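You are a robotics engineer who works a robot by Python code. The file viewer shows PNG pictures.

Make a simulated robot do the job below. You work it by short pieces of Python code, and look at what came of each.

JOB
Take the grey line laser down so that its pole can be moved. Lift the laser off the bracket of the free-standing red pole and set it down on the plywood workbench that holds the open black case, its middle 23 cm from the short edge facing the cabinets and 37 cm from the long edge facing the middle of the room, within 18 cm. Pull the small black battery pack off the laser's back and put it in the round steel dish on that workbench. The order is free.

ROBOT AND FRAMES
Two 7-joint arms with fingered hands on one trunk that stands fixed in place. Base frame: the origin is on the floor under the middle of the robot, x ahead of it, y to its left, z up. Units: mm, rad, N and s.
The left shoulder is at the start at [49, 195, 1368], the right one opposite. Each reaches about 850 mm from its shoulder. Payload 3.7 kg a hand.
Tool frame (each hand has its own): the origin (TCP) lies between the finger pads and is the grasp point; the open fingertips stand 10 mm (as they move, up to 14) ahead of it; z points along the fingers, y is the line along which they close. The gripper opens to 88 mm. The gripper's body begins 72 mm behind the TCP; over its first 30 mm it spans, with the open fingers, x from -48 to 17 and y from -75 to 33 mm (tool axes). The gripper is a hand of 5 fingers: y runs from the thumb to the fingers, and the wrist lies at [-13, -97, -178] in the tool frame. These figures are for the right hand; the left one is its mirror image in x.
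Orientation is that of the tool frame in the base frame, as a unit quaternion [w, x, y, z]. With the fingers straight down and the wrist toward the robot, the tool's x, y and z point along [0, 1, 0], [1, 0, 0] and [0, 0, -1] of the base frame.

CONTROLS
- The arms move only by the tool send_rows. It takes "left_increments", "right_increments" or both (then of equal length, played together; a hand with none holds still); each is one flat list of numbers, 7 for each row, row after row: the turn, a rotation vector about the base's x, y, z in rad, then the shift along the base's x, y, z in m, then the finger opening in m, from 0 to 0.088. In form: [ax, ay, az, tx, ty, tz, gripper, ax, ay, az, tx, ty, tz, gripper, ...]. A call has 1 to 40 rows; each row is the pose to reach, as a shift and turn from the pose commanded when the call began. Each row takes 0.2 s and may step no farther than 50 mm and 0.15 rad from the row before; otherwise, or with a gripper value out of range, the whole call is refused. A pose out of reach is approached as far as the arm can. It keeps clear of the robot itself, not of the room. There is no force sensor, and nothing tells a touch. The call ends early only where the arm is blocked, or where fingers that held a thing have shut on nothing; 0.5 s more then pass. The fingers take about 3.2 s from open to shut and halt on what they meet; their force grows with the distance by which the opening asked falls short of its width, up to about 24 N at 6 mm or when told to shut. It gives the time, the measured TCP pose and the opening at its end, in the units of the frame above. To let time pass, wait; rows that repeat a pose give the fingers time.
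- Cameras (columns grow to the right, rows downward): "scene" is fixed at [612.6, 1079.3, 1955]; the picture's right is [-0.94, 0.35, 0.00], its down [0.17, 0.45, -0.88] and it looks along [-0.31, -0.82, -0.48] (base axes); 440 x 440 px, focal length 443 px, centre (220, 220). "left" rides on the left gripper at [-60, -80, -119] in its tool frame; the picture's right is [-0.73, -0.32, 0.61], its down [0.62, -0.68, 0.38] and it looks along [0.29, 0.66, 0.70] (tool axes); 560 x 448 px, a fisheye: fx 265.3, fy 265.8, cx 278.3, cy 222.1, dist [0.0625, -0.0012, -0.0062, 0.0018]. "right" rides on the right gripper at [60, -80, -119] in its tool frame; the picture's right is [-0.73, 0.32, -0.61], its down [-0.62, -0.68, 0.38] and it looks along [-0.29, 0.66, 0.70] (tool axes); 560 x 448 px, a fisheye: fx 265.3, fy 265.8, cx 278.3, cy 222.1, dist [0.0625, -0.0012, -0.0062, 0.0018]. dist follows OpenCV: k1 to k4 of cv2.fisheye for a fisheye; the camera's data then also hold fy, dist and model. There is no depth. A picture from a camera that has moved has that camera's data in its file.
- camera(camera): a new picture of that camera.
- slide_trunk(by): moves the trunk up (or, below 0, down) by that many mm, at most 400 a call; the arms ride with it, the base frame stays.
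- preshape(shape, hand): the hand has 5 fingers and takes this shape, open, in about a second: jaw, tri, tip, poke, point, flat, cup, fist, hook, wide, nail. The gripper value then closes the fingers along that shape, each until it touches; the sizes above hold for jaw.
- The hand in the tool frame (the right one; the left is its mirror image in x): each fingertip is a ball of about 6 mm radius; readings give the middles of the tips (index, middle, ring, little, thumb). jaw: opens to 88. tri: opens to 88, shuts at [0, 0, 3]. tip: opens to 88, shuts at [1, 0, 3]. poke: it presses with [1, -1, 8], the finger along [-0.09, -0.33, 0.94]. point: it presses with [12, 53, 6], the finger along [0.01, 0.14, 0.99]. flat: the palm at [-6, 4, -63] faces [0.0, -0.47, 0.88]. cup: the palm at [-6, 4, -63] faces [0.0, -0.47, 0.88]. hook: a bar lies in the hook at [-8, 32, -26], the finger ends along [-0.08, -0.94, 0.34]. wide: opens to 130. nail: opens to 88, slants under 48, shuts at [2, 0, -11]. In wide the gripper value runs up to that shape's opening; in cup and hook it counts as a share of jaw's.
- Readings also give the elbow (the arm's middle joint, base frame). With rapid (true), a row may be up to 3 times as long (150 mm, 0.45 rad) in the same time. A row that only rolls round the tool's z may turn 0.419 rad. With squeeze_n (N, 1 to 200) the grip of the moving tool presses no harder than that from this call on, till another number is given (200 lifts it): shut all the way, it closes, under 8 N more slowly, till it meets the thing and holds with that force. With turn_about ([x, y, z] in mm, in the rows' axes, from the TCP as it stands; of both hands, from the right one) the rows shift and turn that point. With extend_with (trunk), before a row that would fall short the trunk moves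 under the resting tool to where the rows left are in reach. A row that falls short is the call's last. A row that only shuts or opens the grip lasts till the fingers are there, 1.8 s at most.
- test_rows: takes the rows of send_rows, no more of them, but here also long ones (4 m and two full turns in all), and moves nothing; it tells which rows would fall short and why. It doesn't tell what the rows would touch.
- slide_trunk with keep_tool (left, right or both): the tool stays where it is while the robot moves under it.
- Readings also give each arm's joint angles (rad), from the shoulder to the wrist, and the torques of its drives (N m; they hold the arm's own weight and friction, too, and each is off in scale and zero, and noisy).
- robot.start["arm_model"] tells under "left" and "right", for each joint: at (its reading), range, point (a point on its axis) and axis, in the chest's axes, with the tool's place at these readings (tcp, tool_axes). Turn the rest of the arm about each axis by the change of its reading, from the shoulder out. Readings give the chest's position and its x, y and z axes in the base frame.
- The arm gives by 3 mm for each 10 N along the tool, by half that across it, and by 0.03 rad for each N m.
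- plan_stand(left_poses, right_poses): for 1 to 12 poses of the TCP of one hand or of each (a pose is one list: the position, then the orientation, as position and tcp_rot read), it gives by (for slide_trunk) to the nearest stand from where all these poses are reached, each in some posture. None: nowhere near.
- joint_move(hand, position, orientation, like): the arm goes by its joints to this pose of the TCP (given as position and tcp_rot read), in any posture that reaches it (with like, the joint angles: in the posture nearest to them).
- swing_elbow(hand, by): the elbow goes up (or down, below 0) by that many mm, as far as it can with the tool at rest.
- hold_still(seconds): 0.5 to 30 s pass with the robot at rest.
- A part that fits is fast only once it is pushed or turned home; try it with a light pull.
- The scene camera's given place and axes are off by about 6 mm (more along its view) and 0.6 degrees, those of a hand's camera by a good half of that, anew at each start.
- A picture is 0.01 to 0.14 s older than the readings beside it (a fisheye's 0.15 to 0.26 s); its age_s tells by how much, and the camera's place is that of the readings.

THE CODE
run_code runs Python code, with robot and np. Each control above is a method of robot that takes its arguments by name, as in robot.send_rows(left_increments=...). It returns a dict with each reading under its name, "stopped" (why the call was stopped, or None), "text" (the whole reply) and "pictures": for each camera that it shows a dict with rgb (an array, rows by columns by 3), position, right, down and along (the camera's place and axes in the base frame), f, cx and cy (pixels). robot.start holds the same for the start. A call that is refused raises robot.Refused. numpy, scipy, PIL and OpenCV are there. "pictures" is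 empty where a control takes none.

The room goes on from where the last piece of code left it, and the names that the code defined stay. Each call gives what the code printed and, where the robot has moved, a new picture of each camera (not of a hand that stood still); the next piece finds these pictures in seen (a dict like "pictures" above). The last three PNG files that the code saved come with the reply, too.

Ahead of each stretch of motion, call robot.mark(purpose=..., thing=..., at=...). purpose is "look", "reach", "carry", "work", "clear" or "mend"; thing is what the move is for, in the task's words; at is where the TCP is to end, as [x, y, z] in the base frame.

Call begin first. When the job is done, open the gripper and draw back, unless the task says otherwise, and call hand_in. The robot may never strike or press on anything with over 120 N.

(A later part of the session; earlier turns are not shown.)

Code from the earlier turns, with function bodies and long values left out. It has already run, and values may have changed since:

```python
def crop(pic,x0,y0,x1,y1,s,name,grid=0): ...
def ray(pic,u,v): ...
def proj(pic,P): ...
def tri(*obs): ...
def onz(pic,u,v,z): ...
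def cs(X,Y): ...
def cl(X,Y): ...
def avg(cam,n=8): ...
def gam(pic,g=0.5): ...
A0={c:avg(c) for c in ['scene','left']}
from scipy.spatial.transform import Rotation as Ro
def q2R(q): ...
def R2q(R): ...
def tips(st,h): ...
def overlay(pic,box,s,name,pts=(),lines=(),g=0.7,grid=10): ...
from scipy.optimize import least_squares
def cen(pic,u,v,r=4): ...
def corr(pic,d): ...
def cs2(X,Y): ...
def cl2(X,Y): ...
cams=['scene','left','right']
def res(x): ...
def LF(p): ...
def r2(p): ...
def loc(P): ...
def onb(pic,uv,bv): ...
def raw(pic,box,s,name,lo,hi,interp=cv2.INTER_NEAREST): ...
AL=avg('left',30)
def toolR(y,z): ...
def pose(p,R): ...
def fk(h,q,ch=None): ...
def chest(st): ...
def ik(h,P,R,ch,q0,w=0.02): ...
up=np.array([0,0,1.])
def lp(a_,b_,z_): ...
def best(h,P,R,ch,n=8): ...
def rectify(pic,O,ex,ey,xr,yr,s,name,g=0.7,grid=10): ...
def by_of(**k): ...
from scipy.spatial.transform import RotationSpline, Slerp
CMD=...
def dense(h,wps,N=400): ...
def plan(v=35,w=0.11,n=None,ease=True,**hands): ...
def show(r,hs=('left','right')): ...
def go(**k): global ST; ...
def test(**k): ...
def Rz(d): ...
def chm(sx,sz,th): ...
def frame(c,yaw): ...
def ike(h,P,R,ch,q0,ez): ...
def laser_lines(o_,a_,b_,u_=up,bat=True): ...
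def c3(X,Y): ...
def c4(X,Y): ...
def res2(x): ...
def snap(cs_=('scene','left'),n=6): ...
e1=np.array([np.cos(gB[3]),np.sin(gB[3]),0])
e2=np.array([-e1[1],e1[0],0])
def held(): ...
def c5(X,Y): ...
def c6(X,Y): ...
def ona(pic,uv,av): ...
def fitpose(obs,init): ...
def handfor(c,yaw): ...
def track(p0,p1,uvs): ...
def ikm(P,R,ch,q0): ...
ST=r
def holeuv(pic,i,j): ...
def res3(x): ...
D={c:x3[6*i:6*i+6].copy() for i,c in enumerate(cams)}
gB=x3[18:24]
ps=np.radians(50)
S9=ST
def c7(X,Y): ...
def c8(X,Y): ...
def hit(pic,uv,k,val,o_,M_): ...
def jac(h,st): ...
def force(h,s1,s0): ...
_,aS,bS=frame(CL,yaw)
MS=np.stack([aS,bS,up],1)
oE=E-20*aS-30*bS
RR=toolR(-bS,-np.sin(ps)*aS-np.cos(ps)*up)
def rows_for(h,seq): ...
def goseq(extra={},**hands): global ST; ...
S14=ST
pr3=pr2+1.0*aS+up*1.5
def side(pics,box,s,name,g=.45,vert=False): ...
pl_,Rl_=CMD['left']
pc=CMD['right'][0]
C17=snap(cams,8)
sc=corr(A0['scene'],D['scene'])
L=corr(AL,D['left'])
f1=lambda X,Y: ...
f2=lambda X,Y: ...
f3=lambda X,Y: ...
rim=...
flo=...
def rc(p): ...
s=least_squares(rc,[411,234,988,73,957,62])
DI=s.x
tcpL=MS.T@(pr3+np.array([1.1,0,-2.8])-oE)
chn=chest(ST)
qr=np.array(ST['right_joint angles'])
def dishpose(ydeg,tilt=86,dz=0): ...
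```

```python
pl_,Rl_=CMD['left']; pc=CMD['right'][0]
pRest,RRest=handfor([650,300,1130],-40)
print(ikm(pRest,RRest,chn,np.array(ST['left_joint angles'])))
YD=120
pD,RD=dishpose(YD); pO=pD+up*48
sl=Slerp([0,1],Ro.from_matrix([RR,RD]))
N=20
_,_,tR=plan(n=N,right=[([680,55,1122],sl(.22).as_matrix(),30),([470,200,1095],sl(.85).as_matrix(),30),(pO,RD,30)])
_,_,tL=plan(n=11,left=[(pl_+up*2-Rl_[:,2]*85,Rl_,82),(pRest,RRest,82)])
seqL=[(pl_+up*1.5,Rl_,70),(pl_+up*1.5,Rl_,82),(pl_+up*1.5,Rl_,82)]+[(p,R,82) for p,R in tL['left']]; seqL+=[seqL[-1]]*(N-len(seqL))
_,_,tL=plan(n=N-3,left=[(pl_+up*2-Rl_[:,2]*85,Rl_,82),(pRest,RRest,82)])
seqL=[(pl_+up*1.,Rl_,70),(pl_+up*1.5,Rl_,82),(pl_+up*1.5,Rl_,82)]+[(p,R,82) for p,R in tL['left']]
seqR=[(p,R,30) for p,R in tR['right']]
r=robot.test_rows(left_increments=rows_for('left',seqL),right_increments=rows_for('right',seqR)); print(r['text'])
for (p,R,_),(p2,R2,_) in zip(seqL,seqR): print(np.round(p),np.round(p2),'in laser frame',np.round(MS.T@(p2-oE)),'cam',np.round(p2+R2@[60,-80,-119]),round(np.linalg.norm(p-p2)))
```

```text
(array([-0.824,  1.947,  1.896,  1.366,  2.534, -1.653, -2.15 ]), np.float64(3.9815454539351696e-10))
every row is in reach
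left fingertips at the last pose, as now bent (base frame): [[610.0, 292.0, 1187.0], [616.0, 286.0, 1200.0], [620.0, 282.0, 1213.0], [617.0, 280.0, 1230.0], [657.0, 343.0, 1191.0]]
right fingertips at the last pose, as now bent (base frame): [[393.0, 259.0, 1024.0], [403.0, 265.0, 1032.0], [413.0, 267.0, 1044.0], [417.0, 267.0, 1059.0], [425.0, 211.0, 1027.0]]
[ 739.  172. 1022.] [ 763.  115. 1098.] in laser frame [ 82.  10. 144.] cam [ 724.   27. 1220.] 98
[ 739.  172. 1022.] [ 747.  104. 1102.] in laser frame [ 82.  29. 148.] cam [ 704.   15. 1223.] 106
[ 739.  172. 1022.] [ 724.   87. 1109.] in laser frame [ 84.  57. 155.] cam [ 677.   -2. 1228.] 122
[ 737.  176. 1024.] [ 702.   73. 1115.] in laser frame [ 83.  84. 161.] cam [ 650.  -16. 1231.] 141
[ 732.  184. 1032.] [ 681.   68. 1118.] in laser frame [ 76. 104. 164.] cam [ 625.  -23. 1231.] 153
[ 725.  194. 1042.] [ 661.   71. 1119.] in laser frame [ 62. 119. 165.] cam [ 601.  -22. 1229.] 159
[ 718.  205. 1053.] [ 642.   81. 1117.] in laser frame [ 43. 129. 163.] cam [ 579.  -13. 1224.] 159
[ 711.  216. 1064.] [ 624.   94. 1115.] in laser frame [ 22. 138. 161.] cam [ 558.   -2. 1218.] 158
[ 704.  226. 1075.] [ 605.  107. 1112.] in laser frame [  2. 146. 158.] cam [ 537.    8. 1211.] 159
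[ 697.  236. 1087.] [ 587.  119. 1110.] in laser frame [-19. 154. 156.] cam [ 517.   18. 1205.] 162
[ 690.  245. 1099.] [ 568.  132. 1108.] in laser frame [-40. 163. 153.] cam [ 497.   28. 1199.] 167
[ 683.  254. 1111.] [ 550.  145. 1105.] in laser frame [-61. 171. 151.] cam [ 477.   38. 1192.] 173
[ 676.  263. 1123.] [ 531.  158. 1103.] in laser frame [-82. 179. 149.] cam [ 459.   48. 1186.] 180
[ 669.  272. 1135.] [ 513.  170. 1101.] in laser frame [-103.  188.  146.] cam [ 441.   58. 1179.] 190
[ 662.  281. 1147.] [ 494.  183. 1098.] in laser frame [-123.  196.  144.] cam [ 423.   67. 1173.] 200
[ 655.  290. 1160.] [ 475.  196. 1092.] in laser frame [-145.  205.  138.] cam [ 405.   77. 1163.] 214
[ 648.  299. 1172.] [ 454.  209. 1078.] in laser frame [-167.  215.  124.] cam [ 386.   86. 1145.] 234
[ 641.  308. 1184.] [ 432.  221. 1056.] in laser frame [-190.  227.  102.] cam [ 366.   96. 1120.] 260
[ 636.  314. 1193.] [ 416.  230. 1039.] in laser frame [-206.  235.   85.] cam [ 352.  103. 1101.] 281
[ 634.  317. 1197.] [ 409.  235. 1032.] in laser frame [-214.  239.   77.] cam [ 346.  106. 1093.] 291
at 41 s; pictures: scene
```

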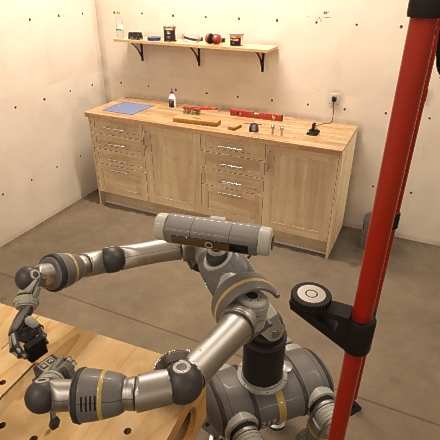

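```python
robot.mark(purpose="carry",thing="small black battery pack",at=[float(v) for v in pD])
r=goseq(left=seqL,right=seqR); S18=ST
print(ST['right_fingertips'])
C18=snap(cams,8)
def circ(c,z,r_): 
    P=[np.array([c[0]+r_*np.cos(t),c[1]+r_*np.sin(t),z]) for t in np.linspace(0,2*np.pi,37)]; return list(zip(P[:-1],P[1:]))
dl=circ(DI,DI[2],DI[3])+circ(DI,DI[4],DI[5])
def batlines(p,R):
    M=R@RR.T@MS; f=lambda A,B,Z:p+M@(np.array([A,B,Z])-tcpL); ls=[]
    pr_=[(63,46),(63,100),(84,100),(84,46)]
    for i in range(4):
        p_,q_=pr_[i],pr_[(i+1)%4]
        for s_ in (-25,22.5): ls.append((f(p_[0],s_,p_[1]),f(q_[0],s_,q_[1])))
        ls.append((f(p_[0],-25,p_[1]),f(p_[0],22.5,p_[1])))
    return ls
bl=batlines(np.array(ST['right_position']),RD)
overlay(C18['right'],(130,130,420,400),4,'a.png',tips(ST,'right'),dl+bl,g=.6)
u,v=proj(C18['left'],[DI[0],DI[1],1010])[0].astype(int); print(u,v)
overlay(C18['left'],(max(u-80,0),max(v-70,0),min(u+80,560),v+70),6,'b.png',tips(ST,'right'),dl+bl,g=.6)
```

```text
t 45.7 stopped None chest [176.1, -0.9, 1123.0]
left [634.1, 317.7, 1194.7] err [ 0.188  0.463 -1.894] rot err [ 0.01   0.002 -0.002] w 79.7
  q [-0.499, 1.939, 1.435, 1.365, 2.669, -1.59, -2.26] tau [11.73, 6.96, 6.61, -1.29, 0.61, 0.34, 0.19] elbow [318.9, 495.5, 1188.9]
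right [410.3, 233.7, 1030.2] err [ 1.764 -0.92  -1.393] rot err [ 0.003 -0.001  0.005] w 40.8
  q [2.108, -0.005, -1.36, 2.157, 1.094, -1.098, -0.03] tau [12.98, 0.33, 7.73, -0.65, -0.49, 0.46, 0.08] elbow [523.2, -163.5, 1130.6]
[]
[[4.1, 30.5, 2.9], [-8.7, 30.2, 2.7], [-23.4, 27.1, 0.4], [-35.9, 25.1, -9.9], [-0.1, -27.4, 3.0]]
353 22
at 46 s; pictures: scene, right, left, a.png, b.png
```

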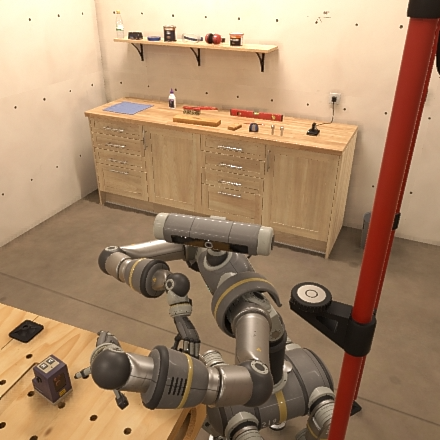

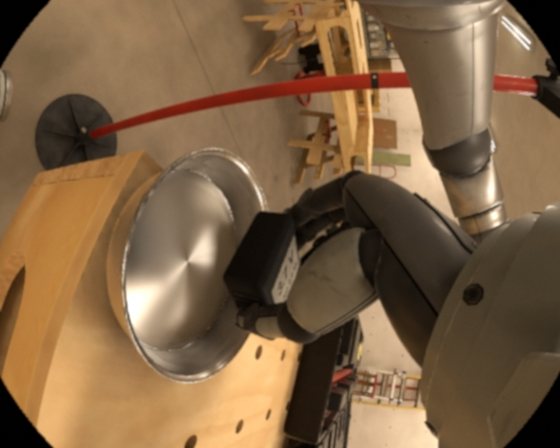

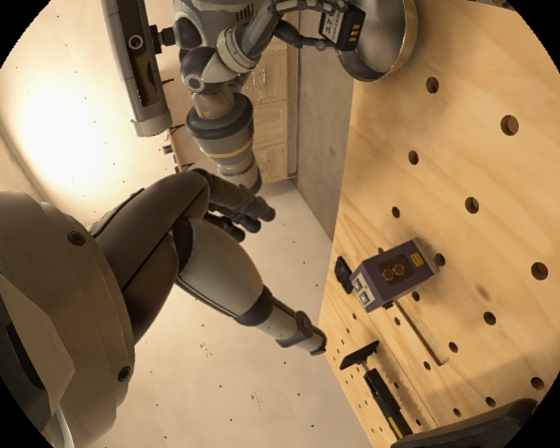

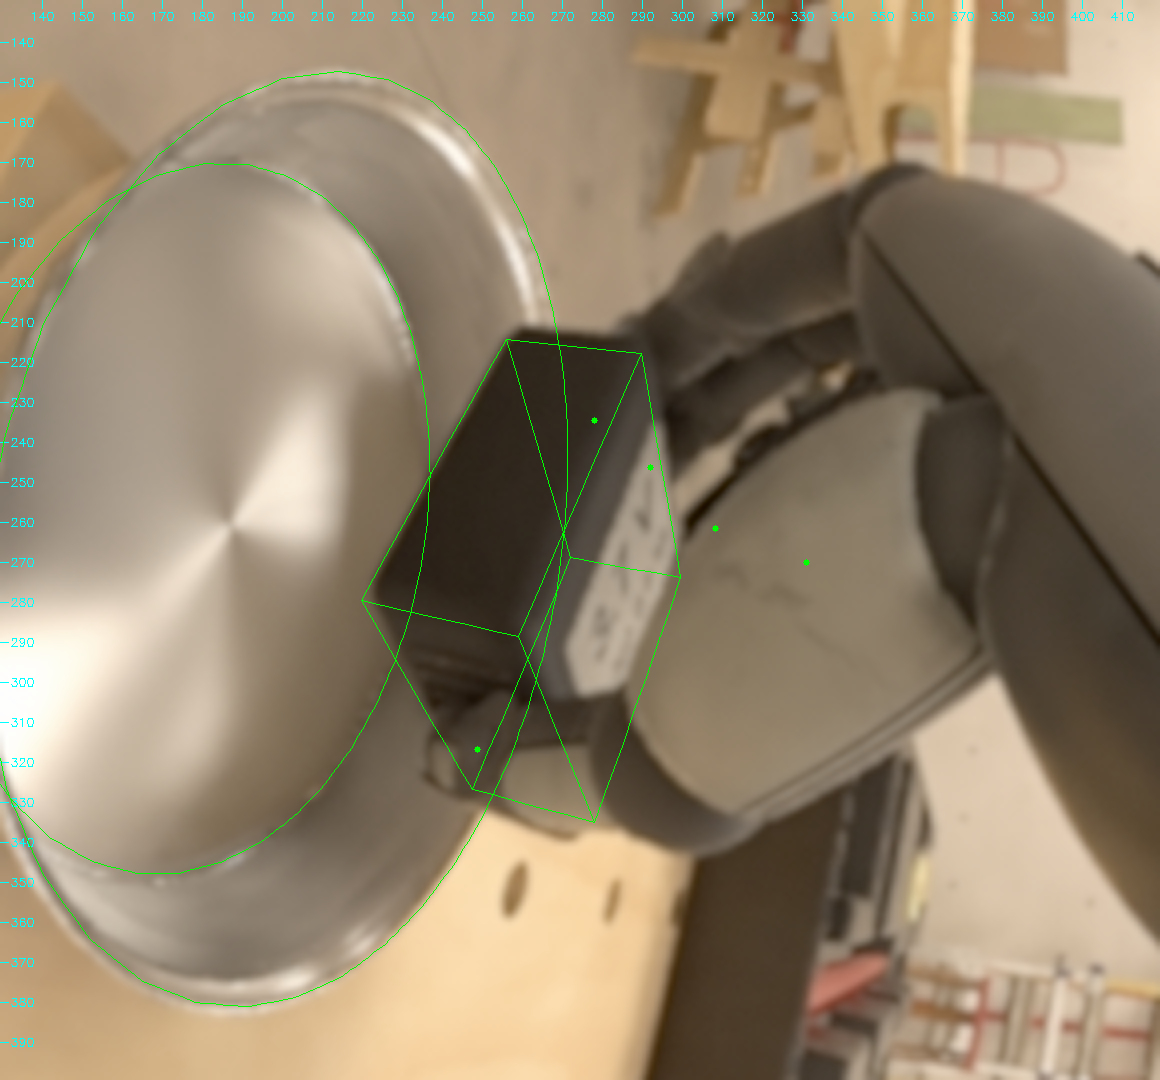

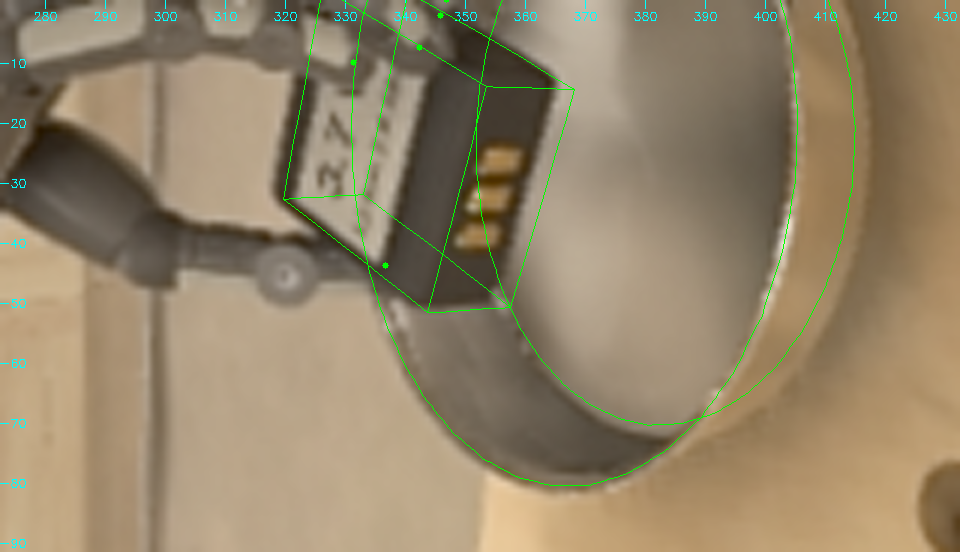

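```python
fc=tri((L,*f2(403,426)),(C18['right'],130+232/4-.5,130+527/4-.5)); print(fc)
dz=1018.2-max(fc[0][2],967)-0.5; print(dz)
pc=CMD['right'][0]; pDn=pc-up*min(dz,50.5)
r=go(v=10,right=[(pDn,RD,30)]); S19=ST
print(ST['right_fingertips'],force('right',ST,S18))
C19=snap(cams,8); bl=batlines(np.array(ST['right_position']),RD)
overlay(C19['right'],(130,100,420,380),4,'a.png',tips(ST,'right'),dl,g=.6)
overlay(C19['left'],(300,0,440,100),7,'b.png',g=.6)
```

```text
(array([411.373, 236.045, 965.49 ]), [0.39915988478570463, 0.39915988478571945])
50.700000000000045
t 47.6 stopped None chest [174.9, -0.7, 1122.6]
right [410.3, 235.3, 982.6] err [1.764 0.68  1.507] rot err [ 0.011 -0.005  0.003] w 40.6
  q [2.011, 0.003, -1.468, 2.178, 0.939, -1.061, -0.01] tau [10.38, 0.26, 4.98, 0.2, 0.07, -0.02, 0.2] elbow [524.7, -166.0, 1094.6]

[[5.2, 30.4, 4.0], [-8.7, 30.2, 2.7], [-24.1, 26.9, -0.7], [-35.9, 25.1, -9.9], [0.3, -28.6, 3.3]] [-0.791 -0.429 -5.991]
at 48 s; pictures: scene, right, a.png, b.png
```

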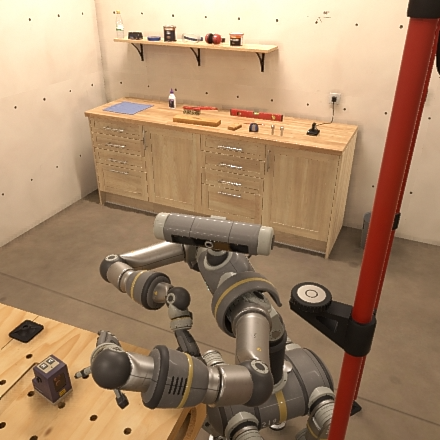

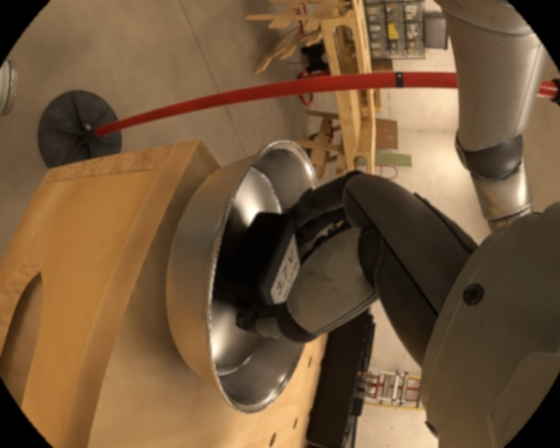

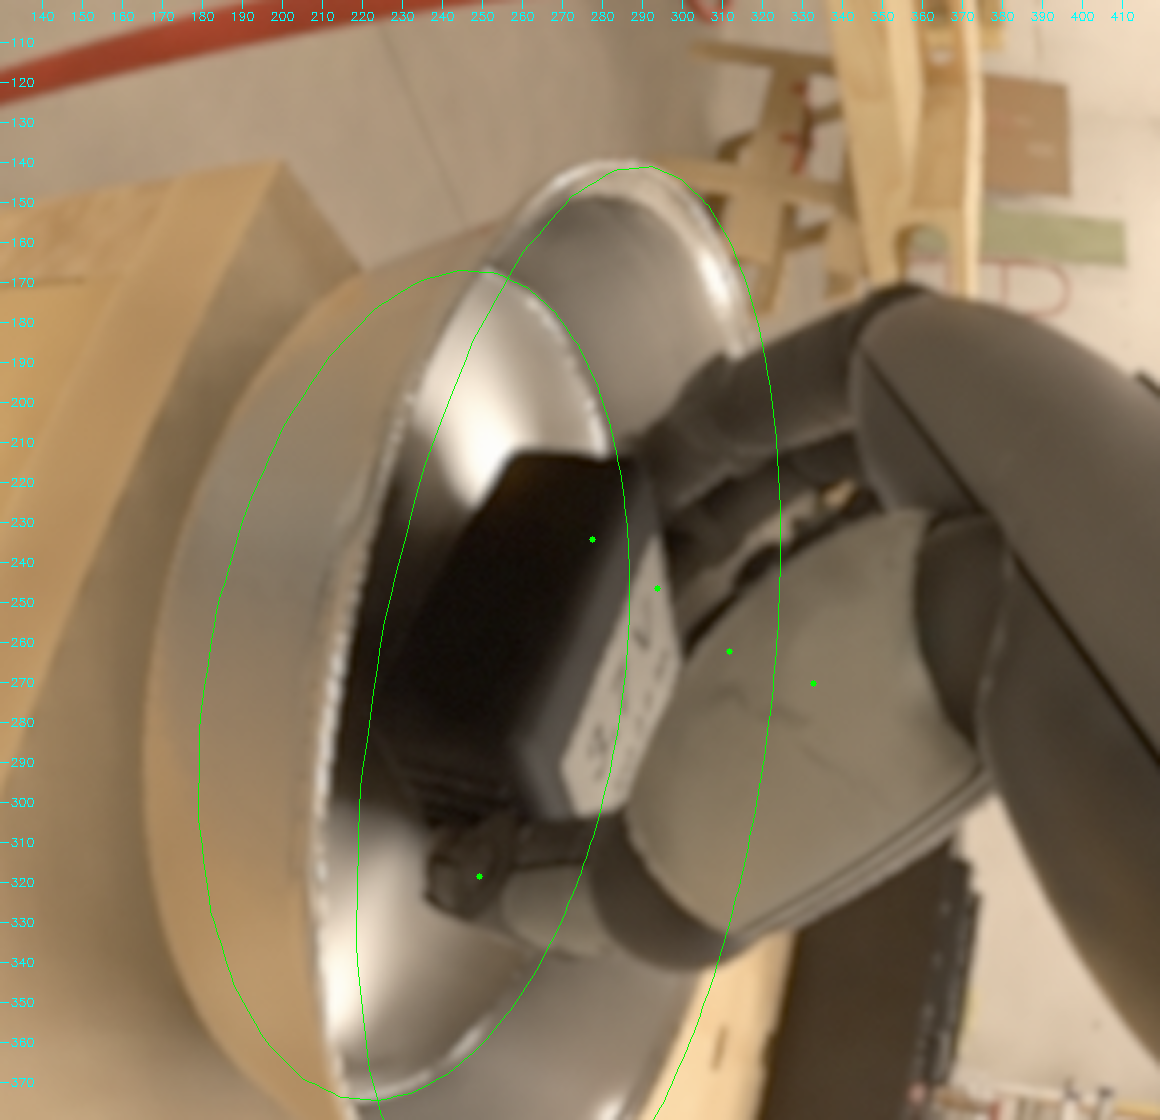

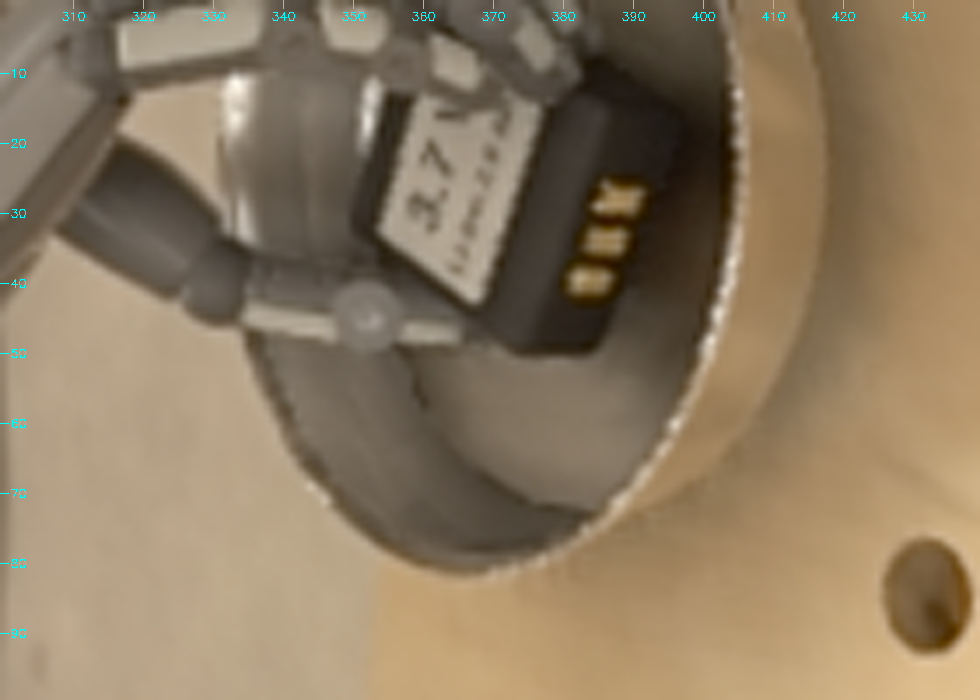

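```python
pc=CMD['right'][0]; pEnd=np.array([480,150,1110.])
robot.mark(purpose="clear",thing="small black battery pack",at=[float(v) for v in pEnd])
_,_,tR=plan(v=24,right=[(pc+up*75,RD,64),(pEnd,RD,88)])
seq=[(pc+up*1,RD,50),(pc+up*2,RD,60),(pc+up*2.5,RD,62)]+[(p,R,float(np.interp(p[2]-pc[2],[30,110],[62,88]))) for p,R in tR['right']]
t_=robot.test_rows(right_increments=rows_for('right',seq)); print(t_['text'][:200])
if 'every row' in t_['text']:
    r=goseq(right=seq); S20=ST
    C20=snap(cams,8)
    overlay(C20['left'],(300,0,440,100),7,'a.png',lines=dl,g=.6)
    overlay(C20['left'],(335,220,460,330),7,'b.png',lines=laser_lines(oE,aS,bS,bat=False),g=.6)
    overlay(C20['scene'],(15,340,95,420),10,'c.png',g=.6)
    c_=oE+43.5*aS-gB[:3]; print('laser middle from long edge',c_@e1+100,'from short edge',c_@e2+155)
```

```text
every row is in reach
right fingertips at the last pose, as now bent (base frame): [[465.0, 175.0, 1102.0], [474.0, 180.0, 1111.0], [485.0, 183.0, 1122.0], [489.0, 183.0, 1137.0], [497.0, 125.0, 1105.
t 51.5 stopped None chest [176.3, 0.3, 1122.1]
right [481.6, 149.0, 1105.8] err [ 1.6 -1.  -4.2] rot err [ 0.002 -0.001  0.002] w 80.9
  q [2.155, 0.288, -1.155, 2.135, 1.477, -1.115, -0.372] tau [12.97, 1.14, 6.81, -1.2, -0.27, 0.53, 0.06] elbow [517.6, -262.9, 1151.6]
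[]
laser middle from long edge 352.6103758256884 from short edge 228.7819615557961
at 53 s; pictures: scene, right, a.png, b.png, c.png
```

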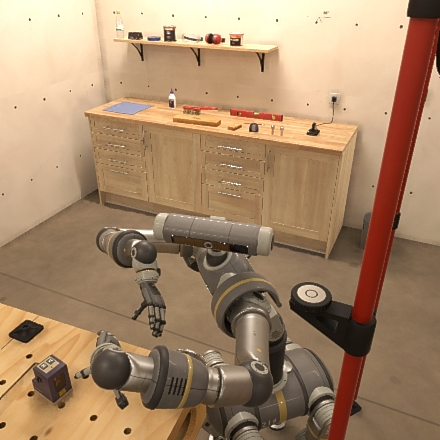

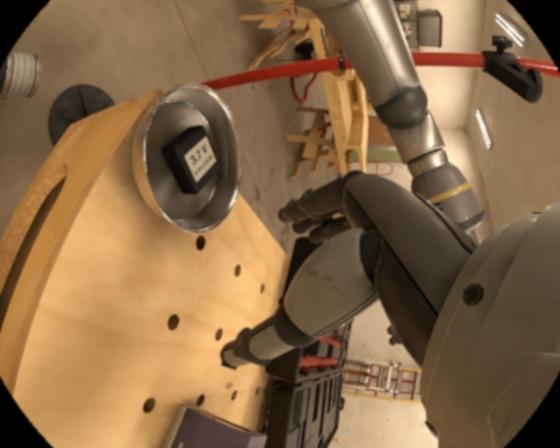

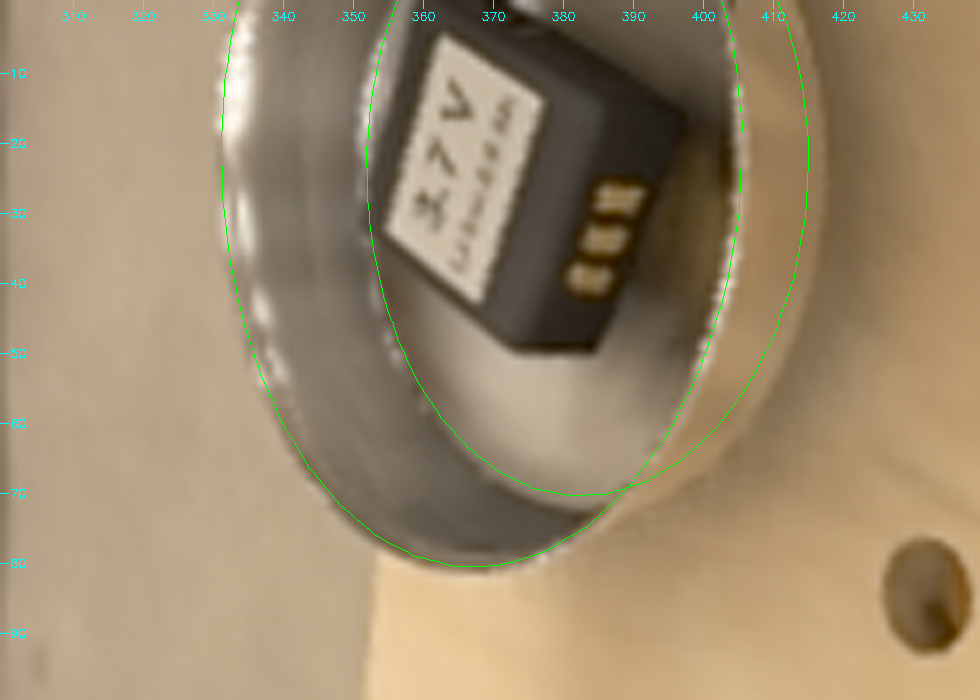

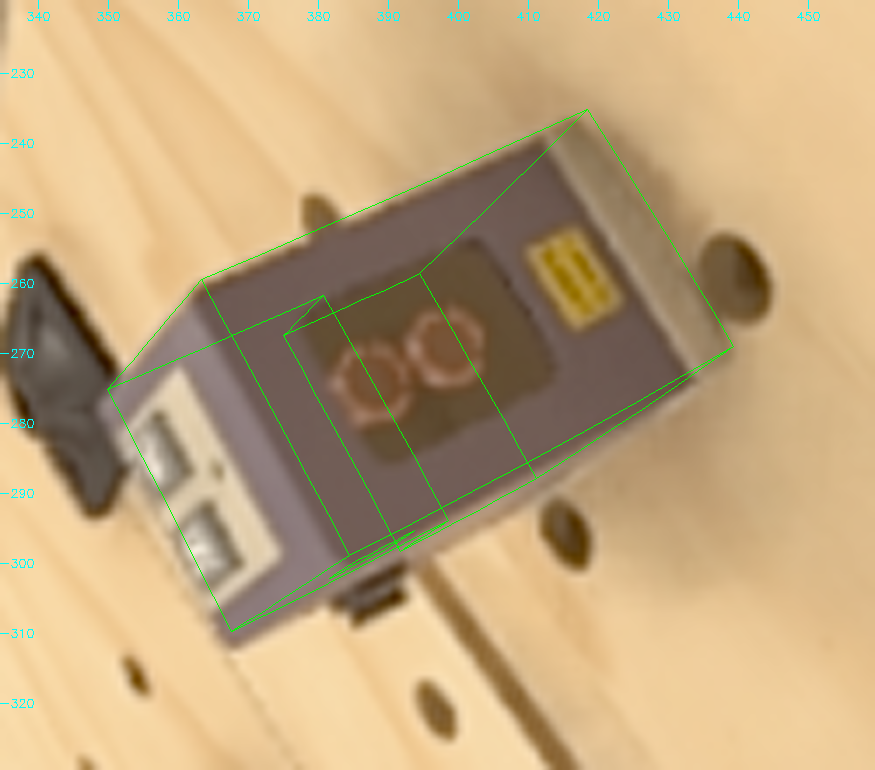

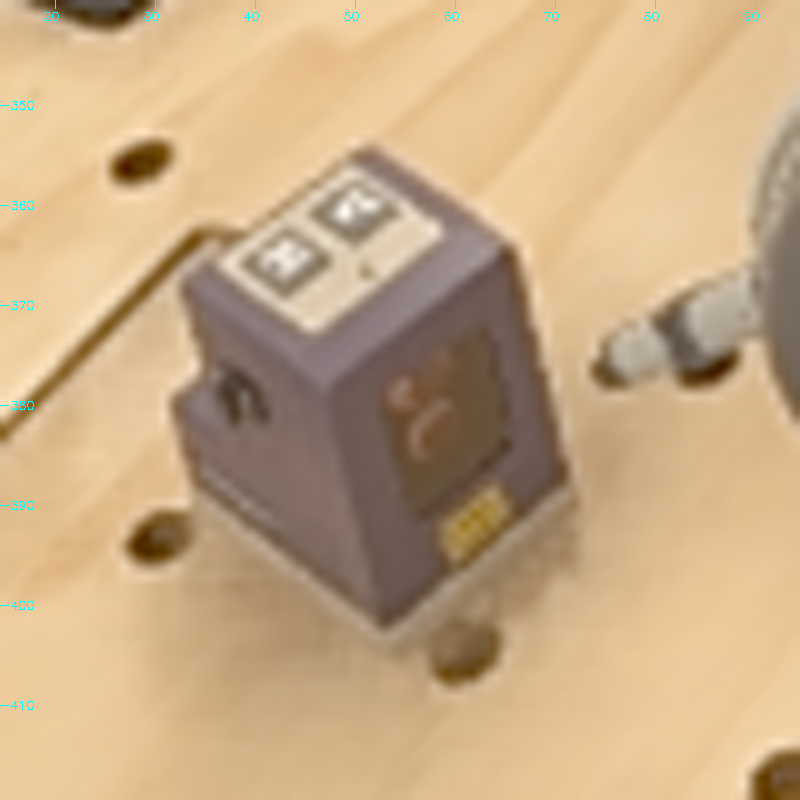

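Request:
hand_in()

```text
Handed in.
```

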